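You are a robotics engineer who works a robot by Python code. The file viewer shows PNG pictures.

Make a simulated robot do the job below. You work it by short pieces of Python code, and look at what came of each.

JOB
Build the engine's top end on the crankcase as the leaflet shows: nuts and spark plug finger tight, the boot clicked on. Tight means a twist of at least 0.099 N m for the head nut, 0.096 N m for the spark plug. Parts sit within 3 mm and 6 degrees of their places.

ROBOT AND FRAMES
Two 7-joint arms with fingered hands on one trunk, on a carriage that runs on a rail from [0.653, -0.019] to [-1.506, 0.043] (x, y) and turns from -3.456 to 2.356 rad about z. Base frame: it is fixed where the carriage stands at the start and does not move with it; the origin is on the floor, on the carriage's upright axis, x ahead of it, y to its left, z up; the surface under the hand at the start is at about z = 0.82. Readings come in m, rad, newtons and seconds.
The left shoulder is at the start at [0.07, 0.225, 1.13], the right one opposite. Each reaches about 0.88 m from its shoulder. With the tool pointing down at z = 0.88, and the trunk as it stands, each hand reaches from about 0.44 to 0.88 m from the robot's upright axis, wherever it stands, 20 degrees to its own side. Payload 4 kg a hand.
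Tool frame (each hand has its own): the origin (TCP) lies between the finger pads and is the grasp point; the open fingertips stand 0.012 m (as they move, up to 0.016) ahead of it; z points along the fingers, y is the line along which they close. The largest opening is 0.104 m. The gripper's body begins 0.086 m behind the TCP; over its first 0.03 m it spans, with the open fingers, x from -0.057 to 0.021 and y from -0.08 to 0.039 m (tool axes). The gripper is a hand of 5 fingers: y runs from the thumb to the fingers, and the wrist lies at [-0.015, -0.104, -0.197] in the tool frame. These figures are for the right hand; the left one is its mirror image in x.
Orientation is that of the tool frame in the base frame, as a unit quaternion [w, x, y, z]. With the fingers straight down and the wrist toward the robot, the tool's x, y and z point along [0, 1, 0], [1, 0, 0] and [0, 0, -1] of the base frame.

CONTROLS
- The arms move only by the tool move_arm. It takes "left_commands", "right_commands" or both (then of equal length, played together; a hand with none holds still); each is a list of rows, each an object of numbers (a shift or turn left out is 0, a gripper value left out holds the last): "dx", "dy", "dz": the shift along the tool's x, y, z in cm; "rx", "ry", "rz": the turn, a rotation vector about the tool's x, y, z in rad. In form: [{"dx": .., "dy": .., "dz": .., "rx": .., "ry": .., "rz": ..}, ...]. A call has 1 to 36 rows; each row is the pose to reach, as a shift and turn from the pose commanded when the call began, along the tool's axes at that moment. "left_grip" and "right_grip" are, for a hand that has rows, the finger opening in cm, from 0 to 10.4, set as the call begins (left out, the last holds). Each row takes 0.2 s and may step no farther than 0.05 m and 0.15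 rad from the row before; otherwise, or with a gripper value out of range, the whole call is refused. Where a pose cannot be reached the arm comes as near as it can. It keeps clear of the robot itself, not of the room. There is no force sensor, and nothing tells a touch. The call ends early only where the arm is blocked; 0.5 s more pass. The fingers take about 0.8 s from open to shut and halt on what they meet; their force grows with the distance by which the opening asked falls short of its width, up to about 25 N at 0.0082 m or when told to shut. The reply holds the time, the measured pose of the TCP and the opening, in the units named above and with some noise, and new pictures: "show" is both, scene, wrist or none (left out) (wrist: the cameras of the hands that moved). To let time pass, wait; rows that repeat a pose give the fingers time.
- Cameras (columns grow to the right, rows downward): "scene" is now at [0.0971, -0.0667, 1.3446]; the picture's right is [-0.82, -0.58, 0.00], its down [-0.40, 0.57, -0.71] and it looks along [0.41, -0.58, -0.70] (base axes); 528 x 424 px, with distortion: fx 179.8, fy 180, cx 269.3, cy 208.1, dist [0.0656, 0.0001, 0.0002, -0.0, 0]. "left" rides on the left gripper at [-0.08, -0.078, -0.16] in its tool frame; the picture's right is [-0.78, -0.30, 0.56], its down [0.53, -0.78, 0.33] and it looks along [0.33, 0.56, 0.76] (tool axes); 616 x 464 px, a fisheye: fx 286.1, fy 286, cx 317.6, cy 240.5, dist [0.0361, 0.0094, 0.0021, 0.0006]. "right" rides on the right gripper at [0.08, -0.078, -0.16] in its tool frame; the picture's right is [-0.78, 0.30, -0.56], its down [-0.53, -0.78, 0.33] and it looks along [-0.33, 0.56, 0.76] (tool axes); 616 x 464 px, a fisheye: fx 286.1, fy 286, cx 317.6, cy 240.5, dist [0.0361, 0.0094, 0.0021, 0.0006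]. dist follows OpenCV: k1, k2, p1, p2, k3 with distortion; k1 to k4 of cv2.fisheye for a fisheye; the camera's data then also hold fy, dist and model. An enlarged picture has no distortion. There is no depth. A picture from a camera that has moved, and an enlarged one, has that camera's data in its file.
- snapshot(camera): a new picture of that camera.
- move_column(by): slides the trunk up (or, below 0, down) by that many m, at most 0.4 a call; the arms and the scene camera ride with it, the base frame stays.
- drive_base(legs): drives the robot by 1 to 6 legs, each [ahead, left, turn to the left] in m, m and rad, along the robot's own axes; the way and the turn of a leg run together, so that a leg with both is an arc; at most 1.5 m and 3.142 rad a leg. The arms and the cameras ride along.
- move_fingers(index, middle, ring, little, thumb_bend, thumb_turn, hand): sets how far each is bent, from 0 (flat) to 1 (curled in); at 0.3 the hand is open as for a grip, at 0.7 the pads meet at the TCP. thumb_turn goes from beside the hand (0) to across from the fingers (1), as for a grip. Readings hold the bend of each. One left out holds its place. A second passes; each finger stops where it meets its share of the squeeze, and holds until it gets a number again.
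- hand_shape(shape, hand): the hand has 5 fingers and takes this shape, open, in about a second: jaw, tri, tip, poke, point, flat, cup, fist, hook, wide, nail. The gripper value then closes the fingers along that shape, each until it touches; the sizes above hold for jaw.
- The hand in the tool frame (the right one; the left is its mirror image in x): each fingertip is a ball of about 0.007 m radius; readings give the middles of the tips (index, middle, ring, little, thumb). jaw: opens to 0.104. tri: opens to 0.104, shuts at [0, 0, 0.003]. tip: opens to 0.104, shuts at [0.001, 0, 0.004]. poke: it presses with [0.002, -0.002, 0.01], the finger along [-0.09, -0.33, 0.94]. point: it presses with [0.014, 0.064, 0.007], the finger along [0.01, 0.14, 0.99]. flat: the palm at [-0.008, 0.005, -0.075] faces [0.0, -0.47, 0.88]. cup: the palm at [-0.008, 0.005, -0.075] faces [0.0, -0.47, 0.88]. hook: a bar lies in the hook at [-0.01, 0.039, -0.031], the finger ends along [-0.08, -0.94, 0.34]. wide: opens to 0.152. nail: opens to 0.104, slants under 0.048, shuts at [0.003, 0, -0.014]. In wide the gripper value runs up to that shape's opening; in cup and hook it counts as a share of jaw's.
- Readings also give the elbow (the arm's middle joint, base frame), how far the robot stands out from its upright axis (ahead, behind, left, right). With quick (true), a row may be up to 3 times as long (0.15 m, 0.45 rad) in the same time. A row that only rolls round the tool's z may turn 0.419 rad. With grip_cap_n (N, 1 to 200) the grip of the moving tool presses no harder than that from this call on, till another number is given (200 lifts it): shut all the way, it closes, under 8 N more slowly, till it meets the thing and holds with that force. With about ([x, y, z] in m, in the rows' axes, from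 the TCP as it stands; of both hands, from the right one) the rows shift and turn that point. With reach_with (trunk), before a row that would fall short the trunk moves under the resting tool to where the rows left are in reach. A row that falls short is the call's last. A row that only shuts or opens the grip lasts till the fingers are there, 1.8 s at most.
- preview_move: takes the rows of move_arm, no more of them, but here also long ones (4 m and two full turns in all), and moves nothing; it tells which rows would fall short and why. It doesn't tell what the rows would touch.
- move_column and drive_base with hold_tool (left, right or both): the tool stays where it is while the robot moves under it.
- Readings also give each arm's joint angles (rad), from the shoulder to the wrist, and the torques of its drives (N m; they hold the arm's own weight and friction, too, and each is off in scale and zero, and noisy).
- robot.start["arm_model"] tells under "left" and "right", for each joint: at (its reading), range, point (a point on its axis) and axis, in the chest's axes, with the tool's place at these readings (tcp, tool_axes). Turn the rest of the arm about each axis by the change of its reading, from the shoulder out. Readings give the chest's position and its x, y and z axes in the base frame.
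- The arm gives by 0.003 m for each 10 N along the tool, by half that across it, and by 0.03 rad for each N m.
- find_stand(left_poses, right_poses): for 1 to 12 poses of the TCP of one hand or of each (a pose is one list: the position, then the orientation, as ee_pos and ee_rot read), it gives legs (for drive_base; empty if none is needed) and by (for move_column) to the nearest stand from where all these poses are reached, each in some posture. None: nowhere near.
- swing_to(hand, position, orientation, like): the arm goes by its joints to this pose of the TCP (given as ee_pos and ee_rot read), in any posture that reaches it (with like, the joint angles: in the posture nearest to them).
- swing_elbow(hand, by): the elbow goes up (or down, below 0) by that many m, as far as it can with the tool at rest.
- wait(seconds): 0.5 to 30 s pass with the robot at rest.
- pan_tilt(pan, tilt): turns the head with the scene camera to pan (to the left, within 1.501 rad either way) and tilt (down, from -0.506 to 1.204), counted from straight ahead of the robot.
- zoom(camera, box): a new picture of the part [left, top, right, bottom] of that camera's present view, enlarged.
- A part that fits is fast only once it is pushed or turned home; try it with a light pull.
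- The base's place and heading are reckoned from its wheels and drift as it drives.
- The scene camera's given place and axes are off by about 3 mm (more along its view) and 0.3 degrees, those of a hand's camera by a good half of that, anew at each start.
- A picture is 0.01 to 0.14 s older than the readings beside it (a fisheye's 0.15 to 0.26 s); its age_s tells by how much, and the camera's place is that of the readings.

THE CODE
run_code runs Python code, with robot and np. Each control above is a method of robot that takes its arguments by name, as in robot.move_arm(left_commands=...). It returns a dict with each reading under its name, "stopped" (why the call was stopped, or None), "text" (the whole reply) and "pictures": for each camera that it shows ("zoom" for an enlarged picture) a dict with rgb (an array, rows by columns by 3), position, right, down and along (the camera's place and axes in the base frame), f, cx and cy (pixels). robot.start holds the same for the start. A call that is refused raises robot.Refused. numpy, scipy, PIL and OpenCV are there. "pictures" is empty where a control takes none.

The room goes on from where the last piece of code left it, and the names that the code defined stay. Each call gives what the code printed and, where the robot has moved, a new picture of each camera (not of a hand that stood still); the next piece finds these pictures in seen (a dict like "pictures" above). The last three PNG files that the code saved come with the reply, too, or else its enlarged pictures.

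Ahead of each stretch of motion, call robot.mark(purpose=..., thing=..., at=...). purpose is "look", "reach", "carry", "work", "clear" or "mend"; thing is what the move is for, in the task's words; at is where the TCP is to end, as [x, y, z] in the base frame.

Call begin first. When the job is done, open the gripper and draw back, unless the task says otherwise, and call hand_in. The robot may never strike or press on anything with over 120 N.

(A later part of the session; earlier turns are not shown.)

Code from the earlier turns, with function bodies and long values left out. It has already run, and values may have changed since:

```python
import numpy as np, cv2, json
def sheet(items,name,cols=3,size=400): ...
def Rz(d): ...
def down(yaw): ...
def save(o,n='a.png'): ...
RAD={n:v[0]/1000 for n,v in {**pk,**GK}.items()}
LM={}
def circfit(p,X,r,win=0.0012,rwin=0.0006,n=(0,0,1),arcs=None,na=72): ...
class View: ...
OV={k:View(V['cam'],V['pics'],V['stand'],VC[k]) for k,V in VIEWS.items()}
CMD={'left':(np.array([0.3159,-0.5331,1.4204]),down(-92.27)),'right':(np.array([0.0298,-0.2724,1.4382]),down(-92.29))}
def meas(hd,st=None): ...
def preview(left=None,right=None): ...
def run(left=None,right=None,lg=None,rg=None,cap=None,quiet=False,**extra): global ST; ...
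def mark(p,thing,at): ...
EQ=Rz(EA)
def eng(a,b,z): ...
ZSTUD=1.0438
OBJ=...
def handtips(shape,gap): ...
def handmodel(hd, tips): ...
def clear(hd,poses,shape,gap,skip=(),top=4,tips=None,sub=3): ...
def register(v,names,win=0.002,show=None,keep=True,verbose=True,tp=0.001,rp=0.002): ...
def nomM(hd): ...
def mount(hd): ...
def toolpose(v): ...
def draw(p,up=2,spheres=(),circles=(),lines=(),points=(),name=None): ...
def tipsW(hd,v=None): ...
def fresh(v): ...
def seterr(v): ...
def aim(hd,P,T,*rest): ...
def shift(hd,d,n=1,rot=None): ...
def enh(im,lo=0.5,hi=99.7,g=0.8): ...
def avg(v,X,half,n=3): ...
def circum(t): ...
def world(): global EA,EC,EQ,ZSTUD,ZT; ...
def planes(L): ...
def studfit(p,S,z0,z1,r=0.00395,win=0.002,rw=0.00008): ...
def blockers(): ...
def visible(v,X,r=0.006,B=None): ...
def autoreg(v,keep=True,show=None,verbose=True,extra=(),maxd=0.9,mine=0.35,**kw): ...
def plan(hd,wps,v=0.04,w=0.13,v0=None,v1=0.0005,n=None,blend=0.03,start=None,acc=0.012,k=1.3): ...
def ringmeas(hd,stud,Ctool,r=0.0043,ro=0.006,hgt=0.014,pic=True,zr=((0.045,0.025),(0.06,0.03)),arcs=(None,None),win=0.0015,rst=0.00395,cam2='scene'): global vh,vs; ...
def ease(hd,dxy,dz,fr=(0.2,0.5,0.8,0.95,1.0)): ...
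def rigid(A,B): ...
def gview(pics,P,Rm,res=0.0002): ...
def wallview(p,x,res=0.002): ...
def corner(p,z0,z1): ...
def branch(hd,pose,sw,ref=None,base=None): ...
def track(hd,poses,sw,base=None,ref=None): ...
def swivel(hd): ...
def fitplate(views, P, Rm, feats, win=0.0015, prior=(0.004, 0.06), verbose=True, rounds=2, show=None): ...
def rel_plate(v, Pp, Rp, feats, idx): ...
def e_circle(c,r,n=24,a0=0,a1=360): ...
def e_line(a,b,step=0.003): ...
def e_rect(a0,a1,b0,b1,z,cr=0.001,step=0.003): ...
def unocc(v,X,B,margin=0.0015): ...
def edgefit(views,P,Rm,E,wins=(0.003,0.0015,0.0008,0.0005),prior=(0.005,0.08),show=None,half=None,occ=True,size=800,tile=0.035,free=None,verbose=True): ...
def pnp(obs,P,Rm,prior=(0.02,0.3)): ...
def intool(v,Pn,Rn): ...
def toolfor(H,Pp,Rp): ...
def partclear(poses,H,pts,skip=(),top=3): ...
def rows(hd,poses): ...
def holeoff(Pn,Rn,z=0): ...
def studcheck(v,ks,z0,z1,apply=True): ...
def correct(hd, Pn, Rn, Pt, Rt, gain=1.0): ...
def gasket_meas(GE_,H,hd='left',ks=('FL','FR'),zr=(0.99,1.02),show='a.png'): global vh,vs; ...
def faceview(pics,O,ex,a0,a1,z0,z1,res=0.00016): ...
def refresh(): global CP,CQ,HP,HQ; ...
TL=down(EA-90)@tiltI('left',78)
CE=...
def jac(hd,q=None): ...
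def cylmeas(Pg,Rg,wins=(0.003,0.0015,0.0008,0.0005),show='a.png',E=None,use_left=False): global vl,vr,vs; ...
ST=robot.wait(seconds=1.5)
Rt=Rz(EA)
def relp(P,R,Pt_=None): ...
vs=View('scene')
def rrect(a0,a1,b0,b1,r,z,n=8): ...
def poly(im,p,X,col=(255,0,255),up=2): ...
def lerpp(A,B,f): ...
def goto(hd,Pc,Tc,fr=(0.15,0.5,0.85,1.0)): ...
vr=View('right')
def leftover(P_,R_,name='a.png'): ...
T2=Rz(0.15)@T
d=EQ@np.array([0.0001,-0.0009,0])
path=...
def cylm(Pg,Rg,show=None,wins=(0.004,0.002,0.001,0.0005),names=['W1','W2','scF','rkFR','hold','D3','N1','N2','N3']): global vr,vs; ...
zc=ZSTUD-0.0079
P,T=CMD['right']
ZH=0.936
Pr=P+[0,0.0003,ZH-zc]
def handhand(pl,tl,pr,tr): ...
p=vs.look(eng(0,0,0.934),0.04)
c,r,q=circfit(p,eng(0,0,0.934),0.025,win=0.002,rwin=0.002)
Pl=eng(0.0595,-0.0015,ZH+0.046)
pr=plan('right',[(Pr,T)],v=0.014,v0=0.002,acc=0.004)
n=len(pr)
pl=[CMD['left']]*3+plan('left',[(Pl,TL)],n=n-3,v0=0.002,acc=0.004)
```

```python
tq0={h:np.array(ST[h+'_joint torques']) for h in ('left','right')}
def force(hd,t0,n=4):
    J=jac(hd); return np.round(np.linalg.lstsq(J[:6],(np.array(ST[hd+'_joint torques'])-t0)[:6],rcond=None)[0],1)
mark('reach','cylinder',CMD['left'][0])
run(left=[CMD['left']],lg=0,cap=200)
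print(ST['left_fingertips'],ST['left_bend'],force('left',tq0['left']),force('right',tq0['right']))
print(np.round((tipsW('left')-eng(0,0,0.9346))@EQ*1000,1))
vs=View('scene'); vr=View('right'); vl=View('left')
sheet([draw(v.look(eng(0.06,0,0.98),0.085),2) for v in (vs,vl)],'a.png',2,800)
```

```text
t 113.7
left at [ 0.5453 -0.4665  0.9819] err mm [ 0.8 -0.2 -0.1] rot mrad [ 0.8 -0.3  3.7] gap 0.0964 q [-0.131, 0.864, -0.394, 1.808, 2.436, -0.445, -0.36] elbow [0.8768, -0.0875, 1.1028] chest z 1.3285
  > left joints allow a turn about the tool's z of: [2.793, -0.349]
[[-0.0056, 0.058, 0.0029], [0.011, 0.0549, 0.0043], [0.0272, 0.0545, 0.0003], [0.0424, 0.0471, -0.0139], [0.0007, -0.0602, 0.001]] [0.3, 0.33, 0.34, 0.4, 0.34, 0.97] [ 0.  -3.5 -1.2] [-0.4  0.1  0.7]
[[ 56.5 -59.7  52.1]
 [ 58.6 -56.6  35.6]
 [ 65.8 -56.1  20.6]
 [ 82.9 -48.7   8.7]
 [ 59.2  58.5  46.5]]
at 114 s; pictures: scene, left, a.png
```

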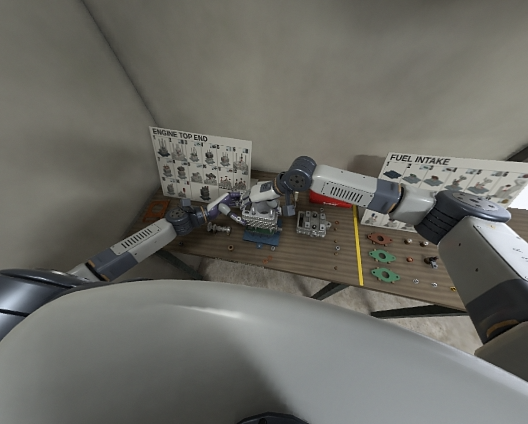

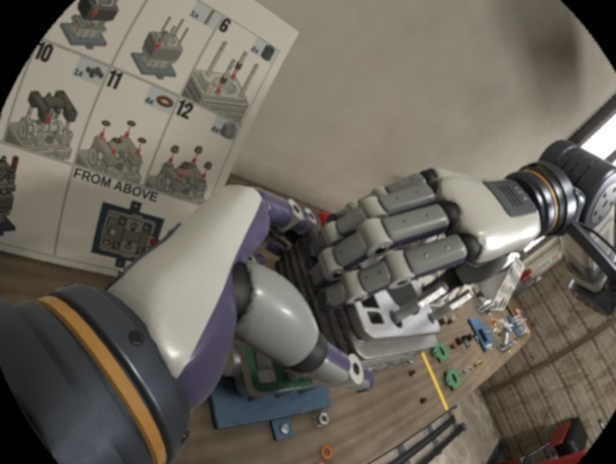

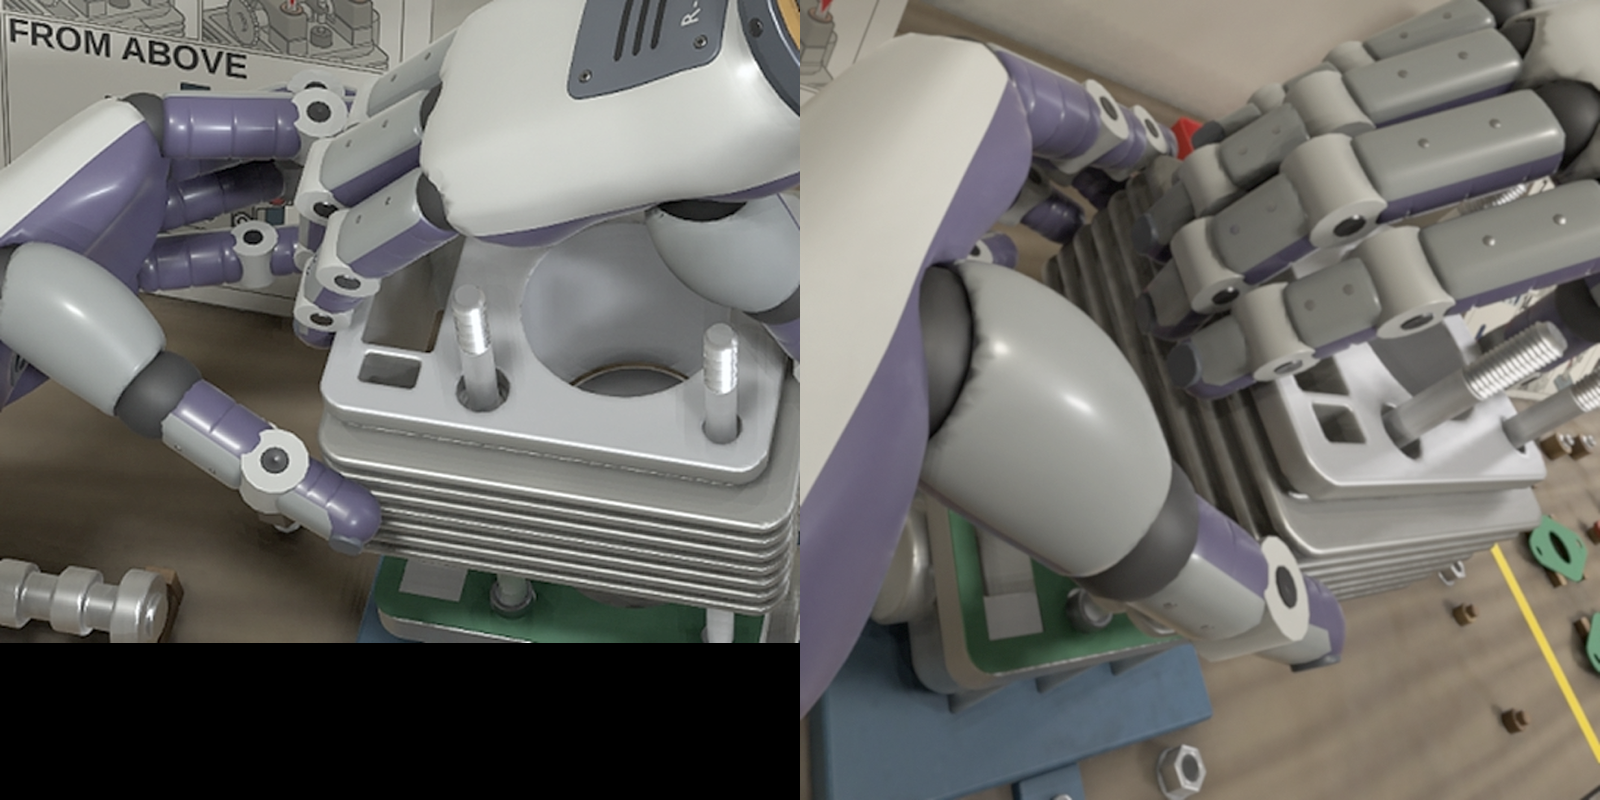

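```python
tq1={h:np.array(ST[h+'_joint torques']) for h in ('left','right')}
mark('carry','cylinder',eng(0.059,0,0.93))
P,T=CMD['left']
run(left=goto('left',P+[-0.001,0,0.005],T,(0.3,0.75,1.0)))
print(ST['left_fingertips'],ST['left_bend'],force('left',tq0['left']),force('right',tq0['right']))
print(ST['left_joint torques'],ST['right_joint torques'],ST['right_ee_pos'],ST['right_fingertips'])
vr=View('right'); register(vr,['W1','W2','scF','hold','N1','N2'],keep=False,win=0.005,tp=0.0015,rp=0.004)
P_,R_=edgefit([vr],eng(0,0,0.937),Rt,CE,wins=(0.004,0.002,0.001,0.0005),prior=(0.005,0.03)); print(P_,relp(P_,R_))
print(np.round((tipsW('left')-P_)@R_*1000,1))
```

```text
t 114.9
left at [ 0.5447 -0.466   0.9853] err mm [ 1.2  0.3 -1.7] rot mrad [ 1.3 -4.7 -1.9] gap 0.0995 q [-0.129, 0.876, -0.398, 1.82, 2.435, -0.44, -0.347] elbow [0.875, -0.089, 1.1058] chest z 1.3285
  > left joints allow a turn about the tool's z of: [2.793, -0.349]
[[-0.0049, 0.0571, 0.0033], [0.011, 0.0549, 0.0043], [0.0277, 0.0554, 0.0003], [0.0416, 0.0482, -0.0153], [0.0017, -0.0602, 0.0009]] [0.32, 0.34, 0.33, 0.4, 0.3, 0.98] [ 2.  -7.7  2.8] [-0.6  1.5 -3.4]
[6.4, 10.06, 4.53, 9.19, 1.02, -1.46, 0.04] [21.38, -4.48, 8.61, 4.36, 0.6, 1.7, 0.39] [0.4947, -0.4592, 0.9904] [[0.0067, 0.0664, -0.0023], [-0.0111, 0.0656, 0.0026], [-0.0263, 0.0657, -0.0021], [-0.0427, 0.0559, -0.0178], [0.0015, -0.0648, -0.0016]]
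right reg [ 0.4   1.3  -0.06  3.19 -1.33 -1.57] {'W1': 0.08, 'W2': 0.08, 'scF': 0.42, 'hold': 0.06, 'N1': 0.01, 'N2': 0.01}
edges [('right', 104, 0.072)]
[ 0.4835 -0.4632  0.9362] (array([  -1.62,    0.07, -108.05]), array([-0.98,  0.08, -0.28]))
[[ 57.1 -59.   52.2]
 [ 59.5 -56.5  36.5]
 [ 67.  -56.7  21. ]
 [ 85.2 -49.2  10.9]
 [ 60.5  58.4  48.4]]
at 115 s; pictures: scene, left, 1848_zoom.png, 1849_zoom.png, 1850_zoom.png
```

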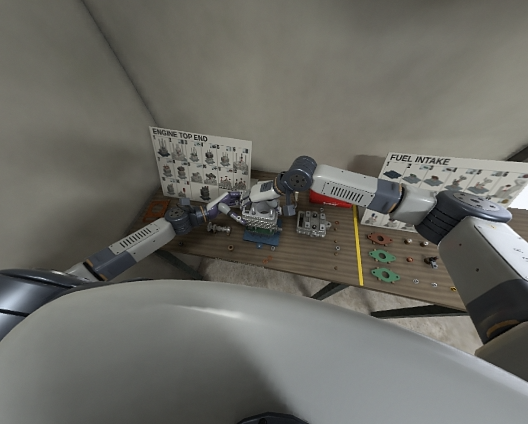

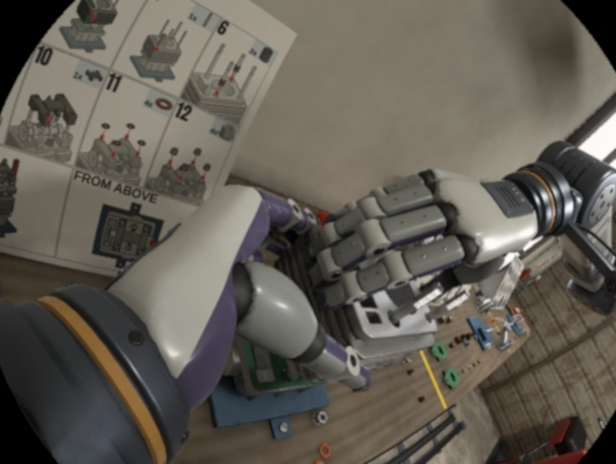

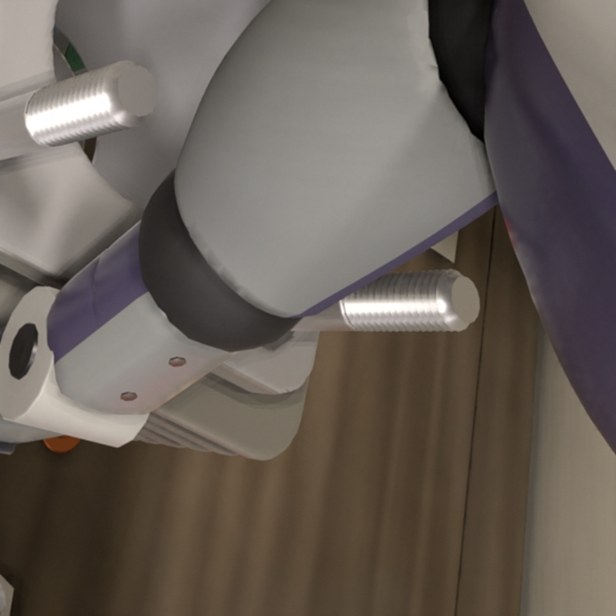

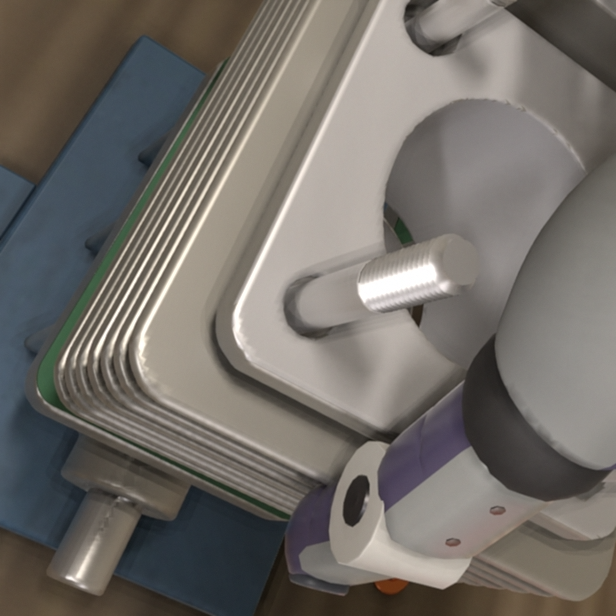

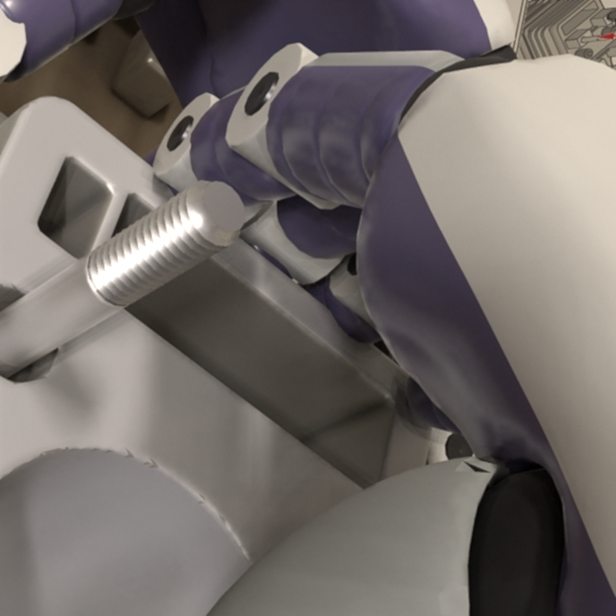

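```python
P,T=CMD['left']
run(left=goto('left',P+[0,0.0005,0.006],T,(0.3,0.75,1.0)))
print(ST['left_fingertips'],ST['left_bend'],force('left',tq0['left']),force('right',tq0['right']))
print(ST['left_joint torques'],ST['right_joint torques'],ST['right_ee_pos'],ST['right_fingertips'])
vr=View('right'); register(vr,['W1','W2','scF','hold','N1','N2'],keep=False,win=0.005,tp=0.0015,rp=0.004)
P_,R_=edgefit([vr],eng(0,0,0.939),Rt,CE,wins=(0.004,0.002,0.001,0.0005),prior=(0.005,0.03)); print(P_,relp(P_,R_))
print(np.round((tipsW('left')-P_)@R_*1000,1))
vs=View('scene'); vl=View('left')
sheet([draw(v.look(eng(0.06,0,0.98),0.085),2) for v in (vs,vl)],'a.png',2,800)
```

```text
t 116.0
left at [ 0.5467 -0.4679  0.9895] err mm [ 3.2 -2.1 -3.5] rot mrad [ 6.1 -6.   7.2] gap 0.0955 q [-0.136, 0.887, -0.393, 1.836, 2.433, -0.422, -0.337] elbow [0.8795, -0.0899, 1.1101] chest z 1.3291
  > left joints allow a turn about the tool's z of: [2.793, -0.349]
[[-0.0039, 0.0578, 0.003], [0.0121, 0.0538, 0.0042], [0.0278, 0.0553, 0.0014], [0.0416, 0.0482, -0.0153], [0.0032, -0.0594, 0.0014]] [0.3, 0.34, 0.34, 0.4, 0.34, 0.99] [-4.2 -8.1  7.9] [ 0.4  2.2 -6.6]
[5.52, 8.85, 4.94, 11.94, 1.37, -3.34, 0.08] [20.43, -4.0, 7.67, 3.67, 0.21, 1.72, 0.19] [0.4941, -0.4599, 0.992] [[0.0067, 0.0664, -0.0023], [-0.0101, 0.0651, 0.0037], [-0.0263, 0.0657, -0.0021], [-0.0427, 0.0559, -0.0178], [0.0015, -0.0648, -0.0016]]
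right reg [ 0.1  -0.34 -0.28  1.72 -2.68  0.87] {'W1': 0.08, 'W2': 0.1, 'scF': 0.41, 'hold': 0.06, 'N1': 0.05, 'N2': 0.03}
edges [('right', 106, 0.07)]
[ 0.4848 -0.4628  0.9366] (array([  -0.35,    0.55, -107.66]), array([-0.46, -0.93, -0.36]))
[[ 60.  -61.5  54.3]
 [ 61.9 -57.3  38.4]
 [ 67.8 -58.5  23.6]
 [ 86.8 -51.   13.5]
 [ 61.4  55.8  49.3]]
at 116 s; pictures: scene, left, a.png
```

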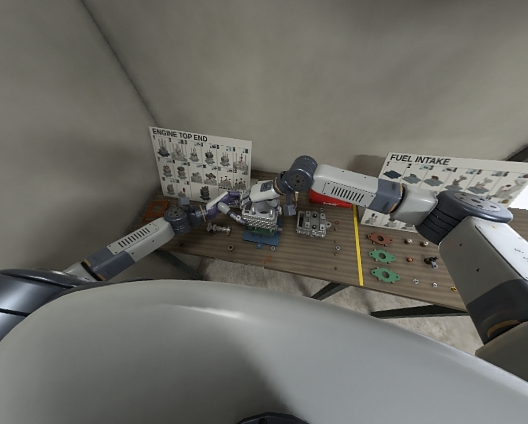

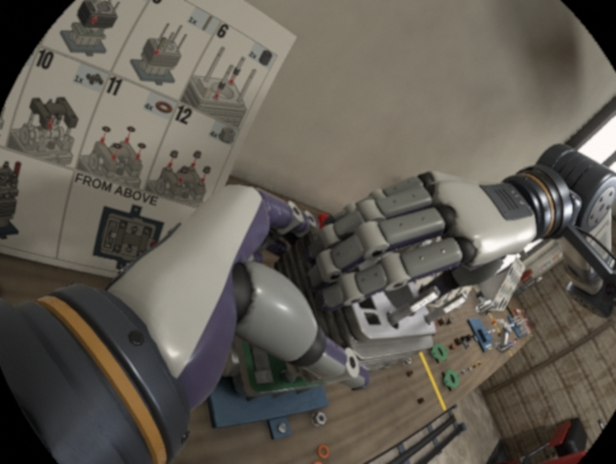

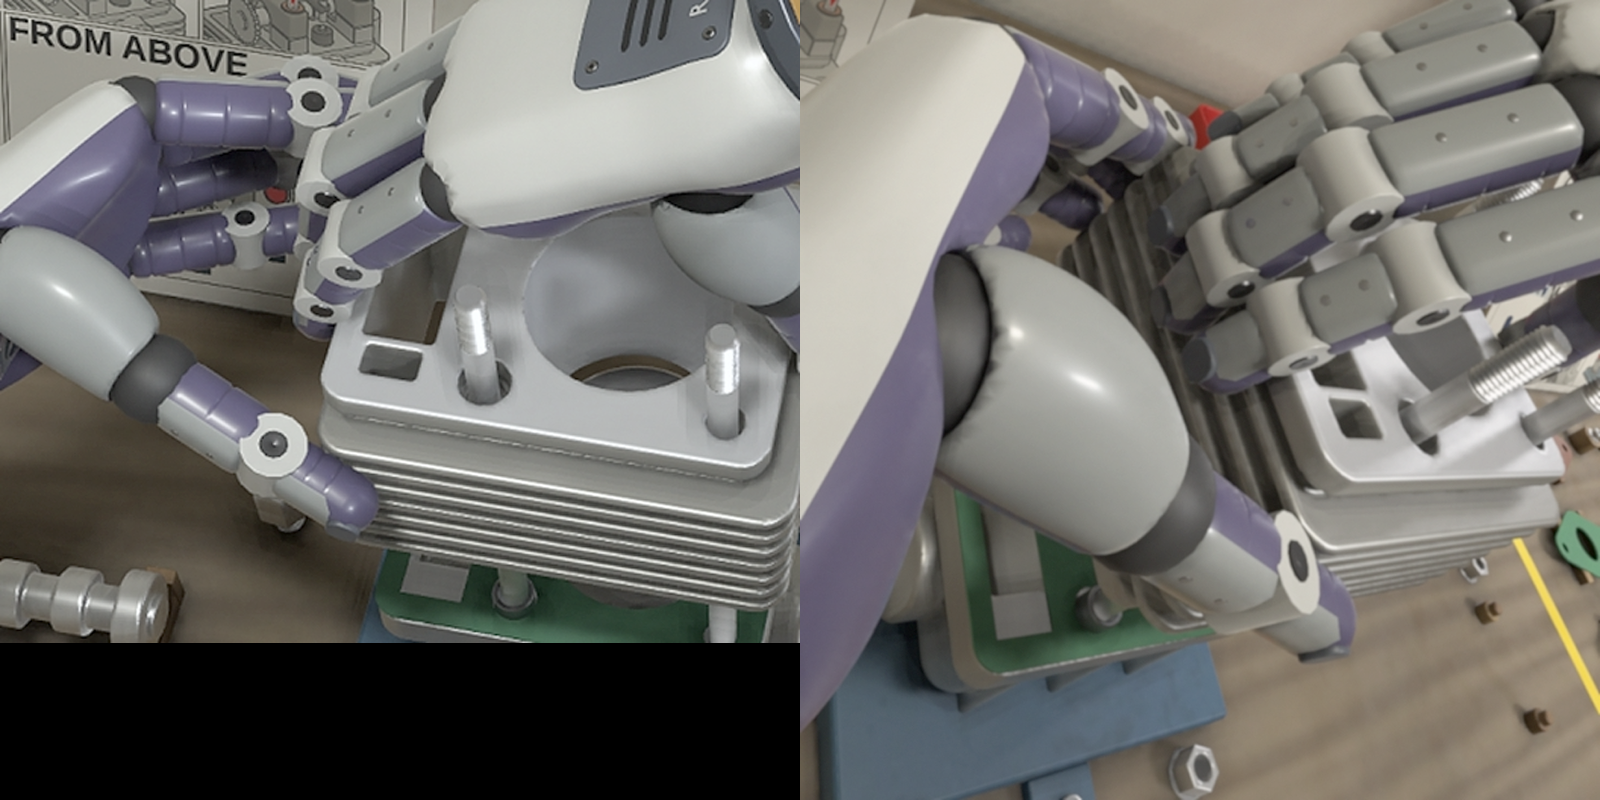

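```python
print(list(OV.keys())); print(OBJ['guide'],OBJ['guidehold']); print({k:np.round(v,4).tolist() for k,v in LM.items()})
G=np.array([0.368,-0.62,0.87])
ims=[draw(v.look(G,0.06),2) for v in (vs,vl,vr) if v.sees(G)]
sheet(ims,'a.png',3,530)
r=robot.zoom(camera='left',box=[100,0,300,150]); save(r['pictures']['zoom']['rgb'],'b.png')
```

```text
['s1', 'l1', 'r1', 's0', 'l0', 'r0']
('cyl', array([ 0.368, -0.62 ]), 0.008, 0.819, 0.915) ('cyl', array([ 0.368, -0.62 ]), 0.013, 0.819, 0.86)
{'D1': [0.5484, -0.3602, 0.8333], 'D2': [0.5996, -0.3354, 0.8331], 'D3': [0.8137, -0.3505, 0.8331], 'D4': [0.8755, -0.517, 0.8329], 'N1': [0.4402, -0.3875, 0.8295], 'N2': [0.4006, -0.5613, 0.8295], 'N3': [0.2462, -0.6038, 0.8297], 'N4': [0.1834, -0.4299, 0.8295], 'W1': [0.4628, -0.3321, 0.8212], 'W2': [0.4466, -0.3483, 0.8211], 'W3': [0.4506, -0.5724, 0.8207], 'W4': [0.178, -0.5498, 0.8209], 'bore': [0.3153, -0.3869, 0.8892], 'cyBL': [0.3473, -0.4147, 0.8892], 'cyBR': [0.2875, -0.4191, 0.8892], 'cyFL': [0.343, -0.3549, 0.8893], 'cyFR': [0.2832, -0.3593, 0.8893], 'gA': [0.9733, -0.3944, 0.8291], 'gB': [1.0292, -0.4147, 0.8227], 'gC': [1.0091, -0.4715, 0.8248], 'gD': [0.9517, -0.4503, 0.8321], 'hdBL': [0.3124, -0.5486, 0.8713], 'hdBR': [0.2524, -0.5468, 0.8713], 'hdFL': [0.3141, -0.4886, 0.8713], 'hdFR': [0.2541, -0.4869, 0.8713], 'hdP': [0.2263, -0.5161, 0.8573], 'hold': [0.6079, -0.3619, 0.8351], 'oA': [1.024, -0.5228, 0.8215], 'oB': [0.9639, -0.5287, 0.829], 'rkBL': [0.8365, -0.5202, 0.8412], 'rkBR': [0.7763, -0.5197, 0.8413], 'rkFL': [0.8368, -0.4602, 0.8412], 'rkFR': [0.7768, -0.4597, 0.8413], 'sBL': [0.5141, -0.4942, 1.0445], 'sBR': [0.4547, -0.4925, 1.0435], 'sFL': [0.5158, -0.4341, 1.0445], 'sFR': [0.4557, -0.4324, 1.0444], 'scF': [0.4969, -0.3896, 0.8281]}
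at 116 s; pictures: a.png, b.png
```

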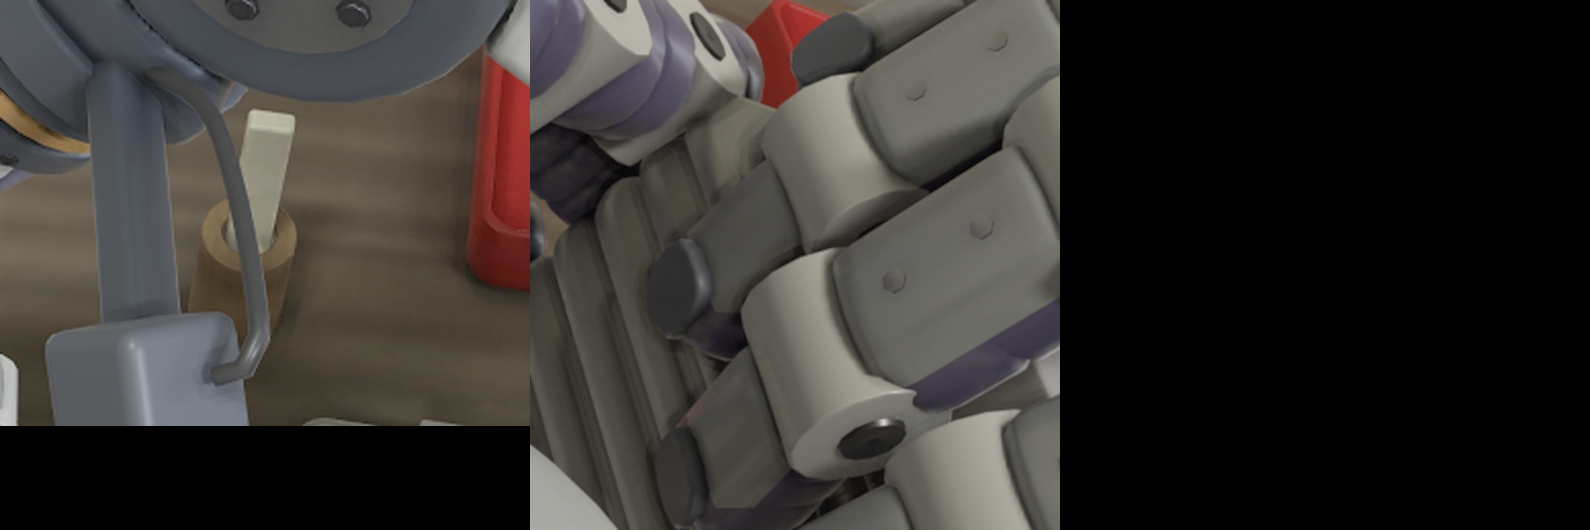

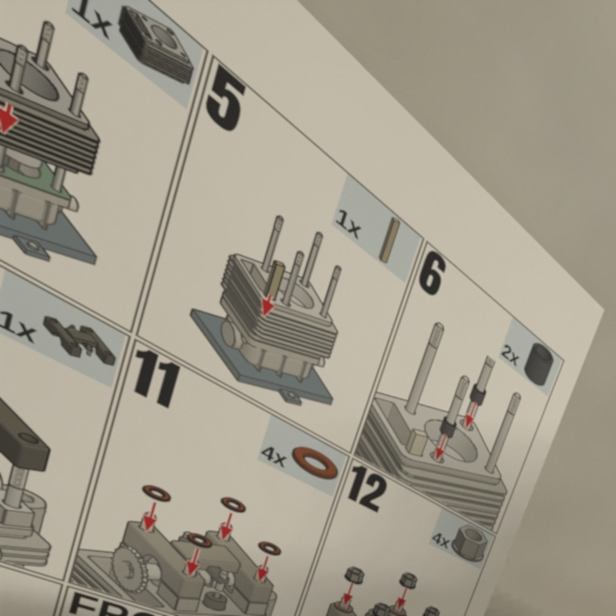

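```python
P,T=CMD['right']; RW=np.array([0.27,-0.365,1.075])
pr=[(P,T),(P+[0,0,0.002],T)]+plan('right',[(P+[0,0,0.085],T,0.02),(RW,down(-1.4))],v=0.035,v0=0.004,start=(P+[0,0,0.002],T))
print(len(pr),clear('right',pr,'wide',0.135))
P,T=CMD['left']; A=P+[-0.0015,0,0]
pl=[(A,T)]*3+plan('left',[(A+[0,0,-0.039],T)],n=len(pr)-3,v0=0.001,acc=0.002,start=(A,T))
print([round(p[0][2],4) for p in pl]); print(preview(left=pl,right=pr))
mark('carry','cylinder',pl[-1][0])
run(left=pl,right=pr,rg=13.5)
print(ST['left_fingertips'],ST['left_bend'],force('left',tq0['left']))
vs=View('scene'); autoreg(vs,keep=False,verbose=False); vl=View('left'); autoreg(vl,keep=False,win=0.004,mine=0.3); vr=View('right'); autoreg(vr,keep=False,win=0.004)
P_,R_=edgefit([vs,vr,vl],eng(0,0,0.893),Rt,CE,wins=(0.008,0.004,0.002,0.001,0.0005),prior=((0.001,0.001,0.01),0.02),show='a.png',size=530); print(P_,relp(P_,R_))
```

```text
15 [(6.5, 'studFR', 'thumb'), (9.3, 'studBL', 'f2'), (11.0, 'studFL', 'f0'), (22.4, 'studBR', 'thumb')]
[np.float64(0.993), np.float64(0.993), np.float64(0.993), np.float64(0.9918), np.float64(0.9897), np.float64(0.9866), np.float64(0.9825), np.float64(0.9774), np.float64(0.9716), np.float64(0.9662), np.float64(0.9618), np.float64(0.9584), np.float64(0.9559), np.float64(0.9546), np.float64(0.954)]
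every row is in reach
left fingertips at the last pose, as now bent (base frame): [[0.536, -0.523, 0.958], [0.538, -0.519, 0.942], [0.545, -0.52, 0.927], [0.563, -0.514, 0.916], [0.542, -0.406, 0.951]]
right fingertips at the last pose, as now bent (base frame): [[0.338, -0.36, 1.079], [0.334, -0.376, 1.073], [0.335, -0.393, 1.078], [0.326, -0.409, 1.094], [0.206, -0.362, 1.077]]
t 120.0
left at [ 0.5463 -0.4679  0.9518] err mm [ 4.3 -2.1 -2.2] rot mrad [-1.1 -3.1  7.8] gap 0.1002 q [-0.138, 0.791, -0.38, 1.723, 2.414, -0.501, -0.412] elbow [0.8582, -0.086, 1.0816] chest z 1.3278
right at [ 0.2709 -0.3644  1.0765] err mm [0.9 0.6 1.5] rot mrad [0.1 5.7 1.8] gap 0.1351 q [1.189, 1.063, -1.34, 2.295, 1.628, -1.019, -0.452] elbow [-0.1252, -0.2295, 1.2671] chest z 1.3278
  > left joints allow a turn about the tool's z of: [2.618, -0.524]
  > right joints allow a turn about the tool's z of: [0.524, -3.142]
[[-0.0036, 0.0573, 0.0029], [0.0121, 0.0538, 0.0042], [0.0284, 0.0536, 0.001], [0.0416, 0.0482, -0.0153], [0.0008, -0.0589, 0.0017]] [0.3, 0.34, 0.34, 0.4, 0.3, 0.98] [ -2.6 -13.3   3.8]
left reg [-0.41  0.36 -1.7  -3.94  1.23 -1.57] {'W2': 0.17, 'W4': 0.65, 'scF': 0.36, 'hdBR': 0.33, 'N1': 0.13, 'N3': 0.75, 'N4': 0.69}
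right reg [ 0.5   1.61 -0.24  1.84 -1.08  0.19] {'W1': 0.29, 'W2': 0.19, 'W4': 0.02, 'scF': 0.24, 'hdFL': 0.04, 'hold': 0.04, 'D3': 0.11, 'N1': 0.07, 'N4': 0.01, 'sFL': 0.15}
edges [('scene', 159, 0.145), ('right', 30, 0.212), ('left', 162, 0.106)]
[ 0.4856 -0.4625  0.9   ] (array([   0.52,    0.82, -144.2 ]), array([-0.11, -1.53, -0.23]))
at 120 s; pictures: scene, right, left, a.png
```

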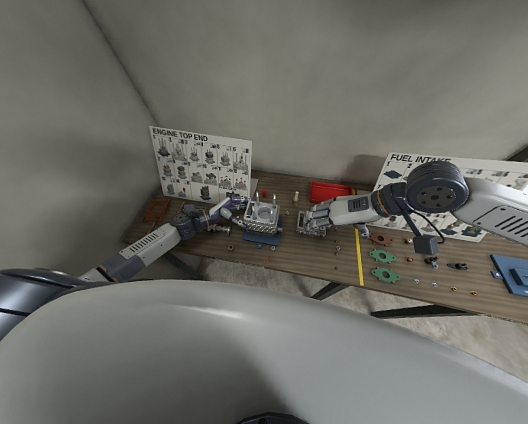

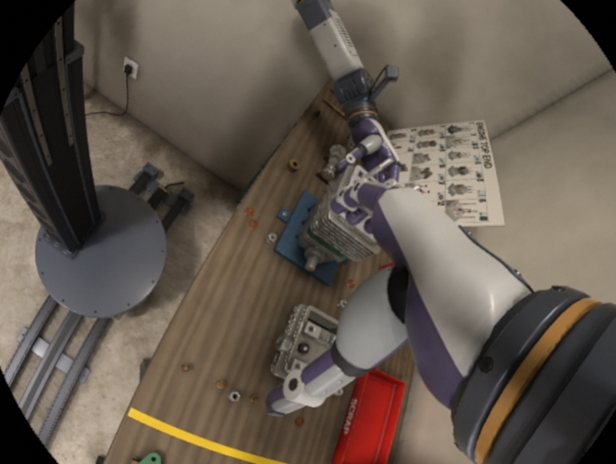

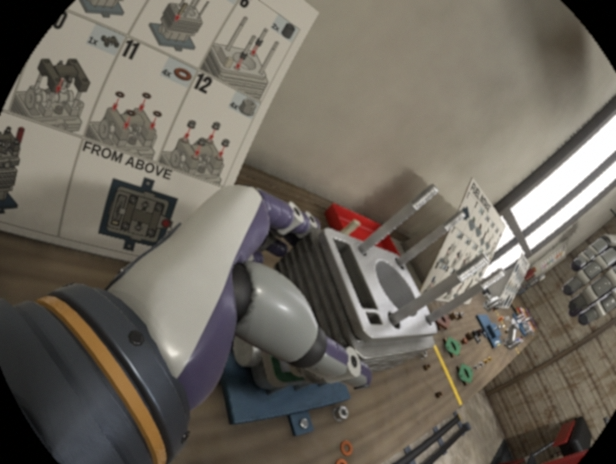

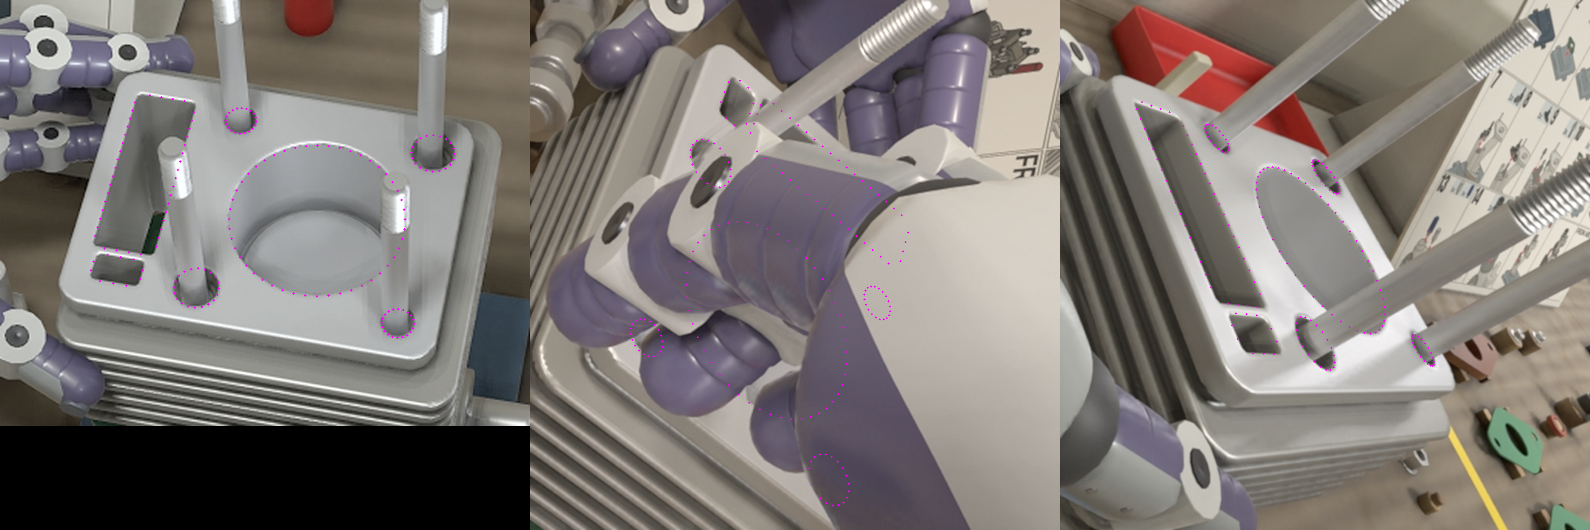

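```python
P,T=CMD['left']
pl=[(P+[0.0005*min(1,f*3),0.0012*min(1,f*3),-0.021*f],T) for f in (0.06,0.2,0.38,0.55,0.7,0.83,0.94,1.0,1.0)]
print(clear('left',pl,'wide',0.1))
mark('carry','cylinder',pl[-1][0])
run(left=pl)
print(ST['left_fingertips'],ST['left_bend'],force('left',tq0['left']))
vs=View('scene'); autoreg(vs,keep=False,verbose=False); vl=View('left'); autoreg(vl,keep=False,win=0.004,mine=0.3)
P_,R_=edgefit([vs,vl],eng(0,0,0.885),Rt,CE,wins=(0.006,0.003,0.002,0.001,0.0005),prior=((0.001,0.001,0.01),0.02),show='a.png',size=800); print(P_,relp(P_,R_))
vr=View('right'); save(draw(vr.look(eng(-0.042,0.02,0.885),0.05),2),'b.png')
```

```text
[(15.8, 'case', 'f3'), (19.6, 'plug', 'f3'), (24.5, 'studBL', 'f0'), (25.3, 'studFL', 'thumb')]
STOPPED stopped in row 9 (left hand): the arm was blocked; the commanded pose is now the measured one
t: 122.0
left_ee_pos: [0.5657, -0.4689, 0.9369]
left_ee_rot: [0.002, 0.78, 0.0, -0.625]
left_finger_gap: 0.0247
left_shape: wide
left_bend: [0.7, 0.64, 0.38, 0.51, 0.82, 1.0]
left_fingertips: [[-0.0062, 0.0108, 0.0009], [0.0106, 0.017, 0.0022], [0.0275, 0.0484, 0.0011], [0.0417, 0.0339, -0.0123], [-0.002, 0.0034, -0.0049]]
left_joint angles: [-0.168, 0.763, -0.323, 1.663, 2.426, -0.557, -0.456]
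left_joint torques: [4.08, 9.1, 3.04, 8.29, 0.76, -1.53, -0.14]
left_elbow: [0.8551, -0.0773, 1.0775]
right_ee_pos: [0.2681, -0.3645, 1.0773]
right_ee_rot: [-0.002, 0.715, 0.699, -0.001]
right_finger_gap: 0.1351
right_shape: wide
right_bend: [0.21, 0.21, 0.19, 0.1, 0.0, 1.0]
right_fingertips: [[0.0055, 0.0741, -0.0074], [-0.0111, 0.0749, -0.0061], [-0.0283, 0.0758, -0.0097], [-0.0427, 0.0707, -0.0303], [-0.001, -0.0749, -0.0083]]
right_joint angles: [1.189, 1.063, -1.339, 2.293, 1.63, -1.021, -0.454]
right_joint torques: [13.1, 3.31, 4.88, 1.56, 0.37, 0.57, 0.09]
right_elbow: [-0.1252, -0.2295, 1.2671]
left joints allow a turn about the tool's z of: [2.443, -3.491]
trunk travel left (down, up): [-0.824, 0.116]
robot x, y, heading: [0.4021, -0.0139, -1.613]
stands out: [0.513, 0.228, 0.532, 2.128]
chest position: [0.3991, -0.0131, 1.3282]
chest axes: [[-0.04, -0.9992, -0.0008], [0.9992, -0.04, 0.0006], [-0.0006, -0.0007, 1.0]]
head pan, tilt: [0.201, 1.002]
stopped in row 9 (left hand): the arm was blocked; the commanded pose is now the measured one
t 122.0
left at [ 0.5657 -0.4689  0.9369] err mm [23.2 -4.3  3.9] rot mrad [ -3.2 -10.3  27.5] gap 0.0247 q [-0.168, 0.763, -0.323, 1.663, 2.426, -0.557, -0.456] elbow [0.8551, -0.0773, 1.0775] chest z 1.3282
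  > left joints allow a turn about the tool's z of: [2.443, -3.491]
  > stopped in row 9 (left hand): the arm was blocked; the commanded pose is now the measured one
[[-0.0062, 0.0108, 0.0009], [0.0106, 0.017, 0.0022], [0.0275, 0.0484, 0.0011], [0.0417, 0.0339, -0.0123], [-0.002, 0.0034, -0.0049]] [0.7, 0.64, 0.38, 0.51, 0.82, 1.0] [ 0.6 -8.7 -0.7]
left reg [-1.84  0.35  0.03  5.66 -0.01  3.2 ] {'W2': 0.12, 'W4': 0.11, 'scF': 0.15, 'hdBR': 0.19, 'N1': 0.12, 'N3': 0.12, 'N4': 0.24}
edges [('scene', 157, 0.271), ('left', 162, 0.089)]
[ 0.4833 -0.4639  0.8836] (array([  -1.77,   -0.58, -160.65]), array([ 0.39,  0.04, -0.59]))
at 123 s; pictures: scene, left, a.png, b.png
```

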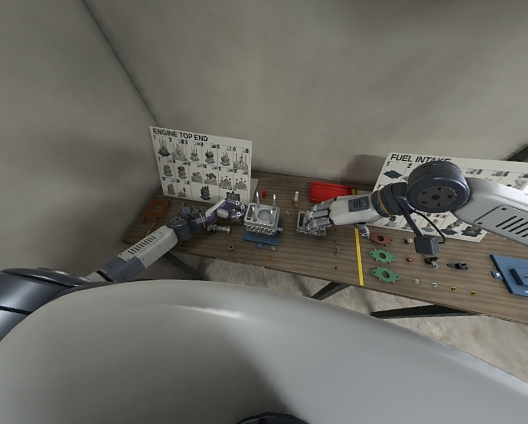

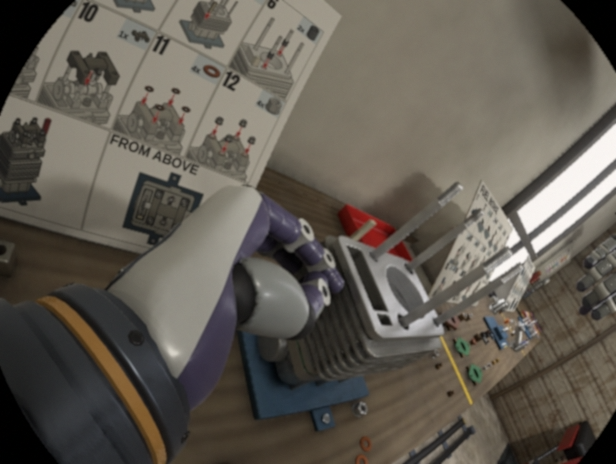

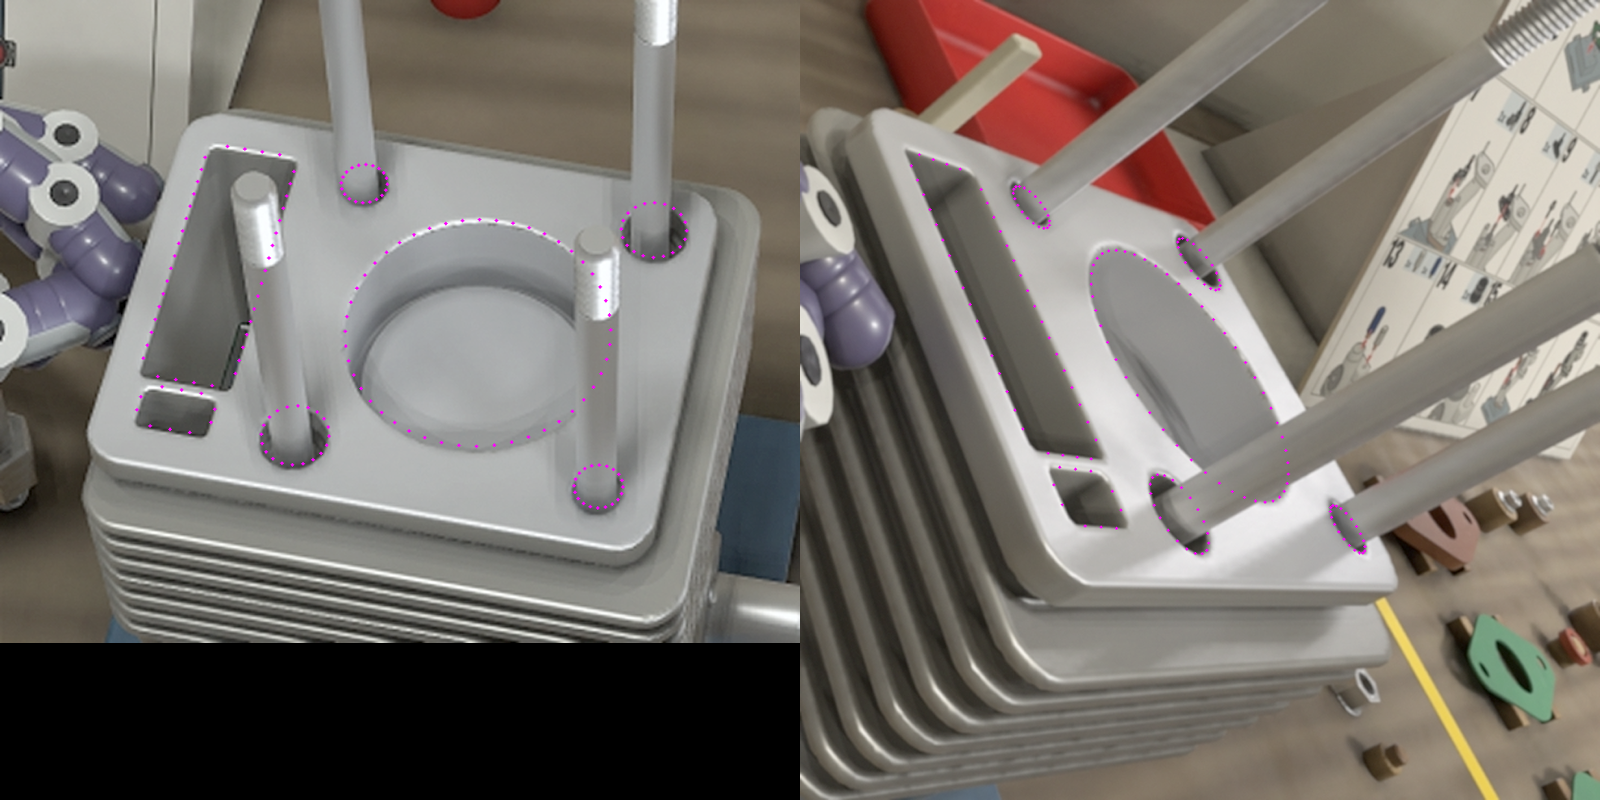

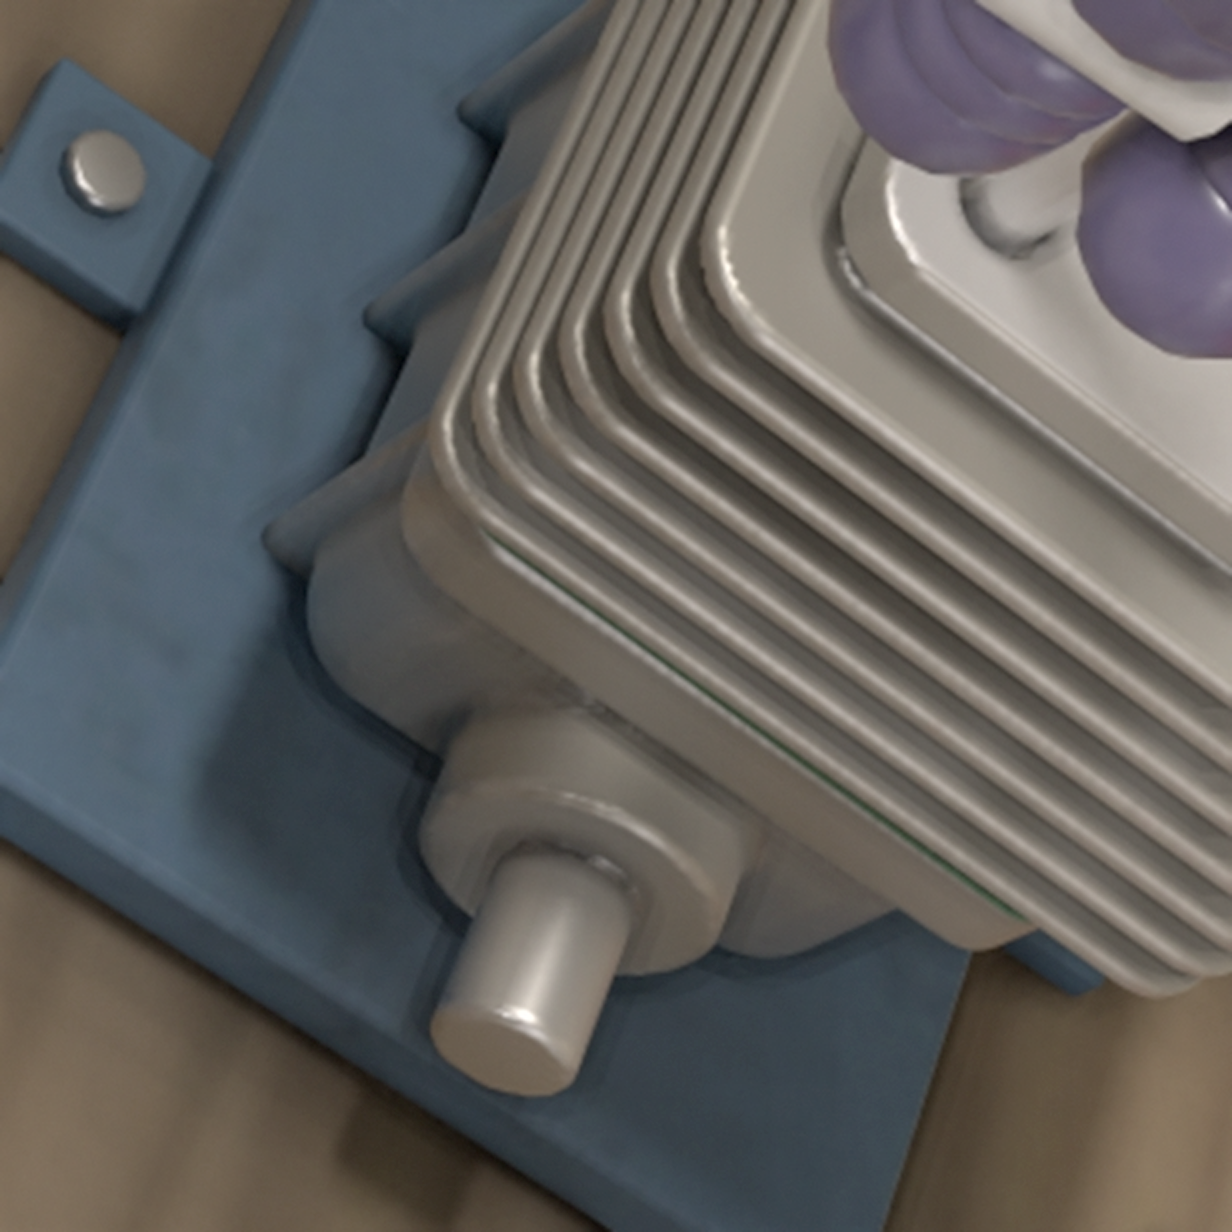

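```python
CMD['left']=meas('left')
print(robot.preview_move(left_commands=[{}],right_commands=[{}])['text'])
for hd in ('left','right'): print(np.round(CMD[hd][0]+np.array(ST[hd+'_fingertips'])@CMD[hd][1].T,4).tolist())
P_,R_=edgefit([vs],eng(0,0,0.884),Rt,CE,wins=(0.002,0.001,0.0005),prior=((0.0004,0.0004,0.005),0.004)); print(P_,relp(P_,R_))
autoreg(vr,keep=False,win=0.004)
G=np.array([0.368,-0.62,0.885])
ims=[draw(v.look(G,0.05),2) for v in (vs,vl,vr) if v.sees(G)]
ims+=[draw(v.look(np.array([0.63,-0.47,0.85]),0.08),2) for v in (vs,vr)]
sheet(ims,'a.png',3,530)
```

```text
every row is in reach
left fingertips at the last pose, as now bent (base frame): [[0.56, -0.477, 0.943], [0.563, -0.474, 0.926], [0.571, -0.513, 0.911], [0.586, -0.477, 0.899], [0.563, -0.459, 0.937]]
right fingertips at the last pose, as now bent (base frame): [[0.345, -0.361, 1.084], [0.345, -0.378, 1.083], [0.345, -0.395, 1.086], [0.341, -0.409, 1.107], [0.196, -0.364, 1.085]]
[[0.5635, -0.4797, 0.9428], [0.5659, -0.4859, 0.9261], [0.5707, -0.5174, 0.91], [0.5869, -0.5029, 0.899], [0.5701, -0.4723, 0.9399]]
[[0.3442, -0.3613, 1.0824], [0.3446, -0.3779, 1.0811], [0.3451, -0.3951, 1.0847], [0.3396, -0.4094, 1.1053], [0.1951, -0.3642, 1.0833]]
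edges [('scene', 162, 0.108)]
[ 0.4837 -0.4638  0.8825] (array([  -1.42,   -0.5 , -161.74]), array([-0.12, -0.17, -0.91]))
right reg [ 0.28  1.12 -0.12  0.4  -0.36 -1.37] {'W1': 0.29, 'W2': 0.22, 'W3': 0.09, 'W4': 0.11, 'scF': 0.15, 'hdFL': 0.04, 'hold': 0.07, 'D3': 0.02, 'N1': 0.06, 'N4': 0.04, 'sFL': 0.1}
at 123 s; pictures: scene, a.png
```

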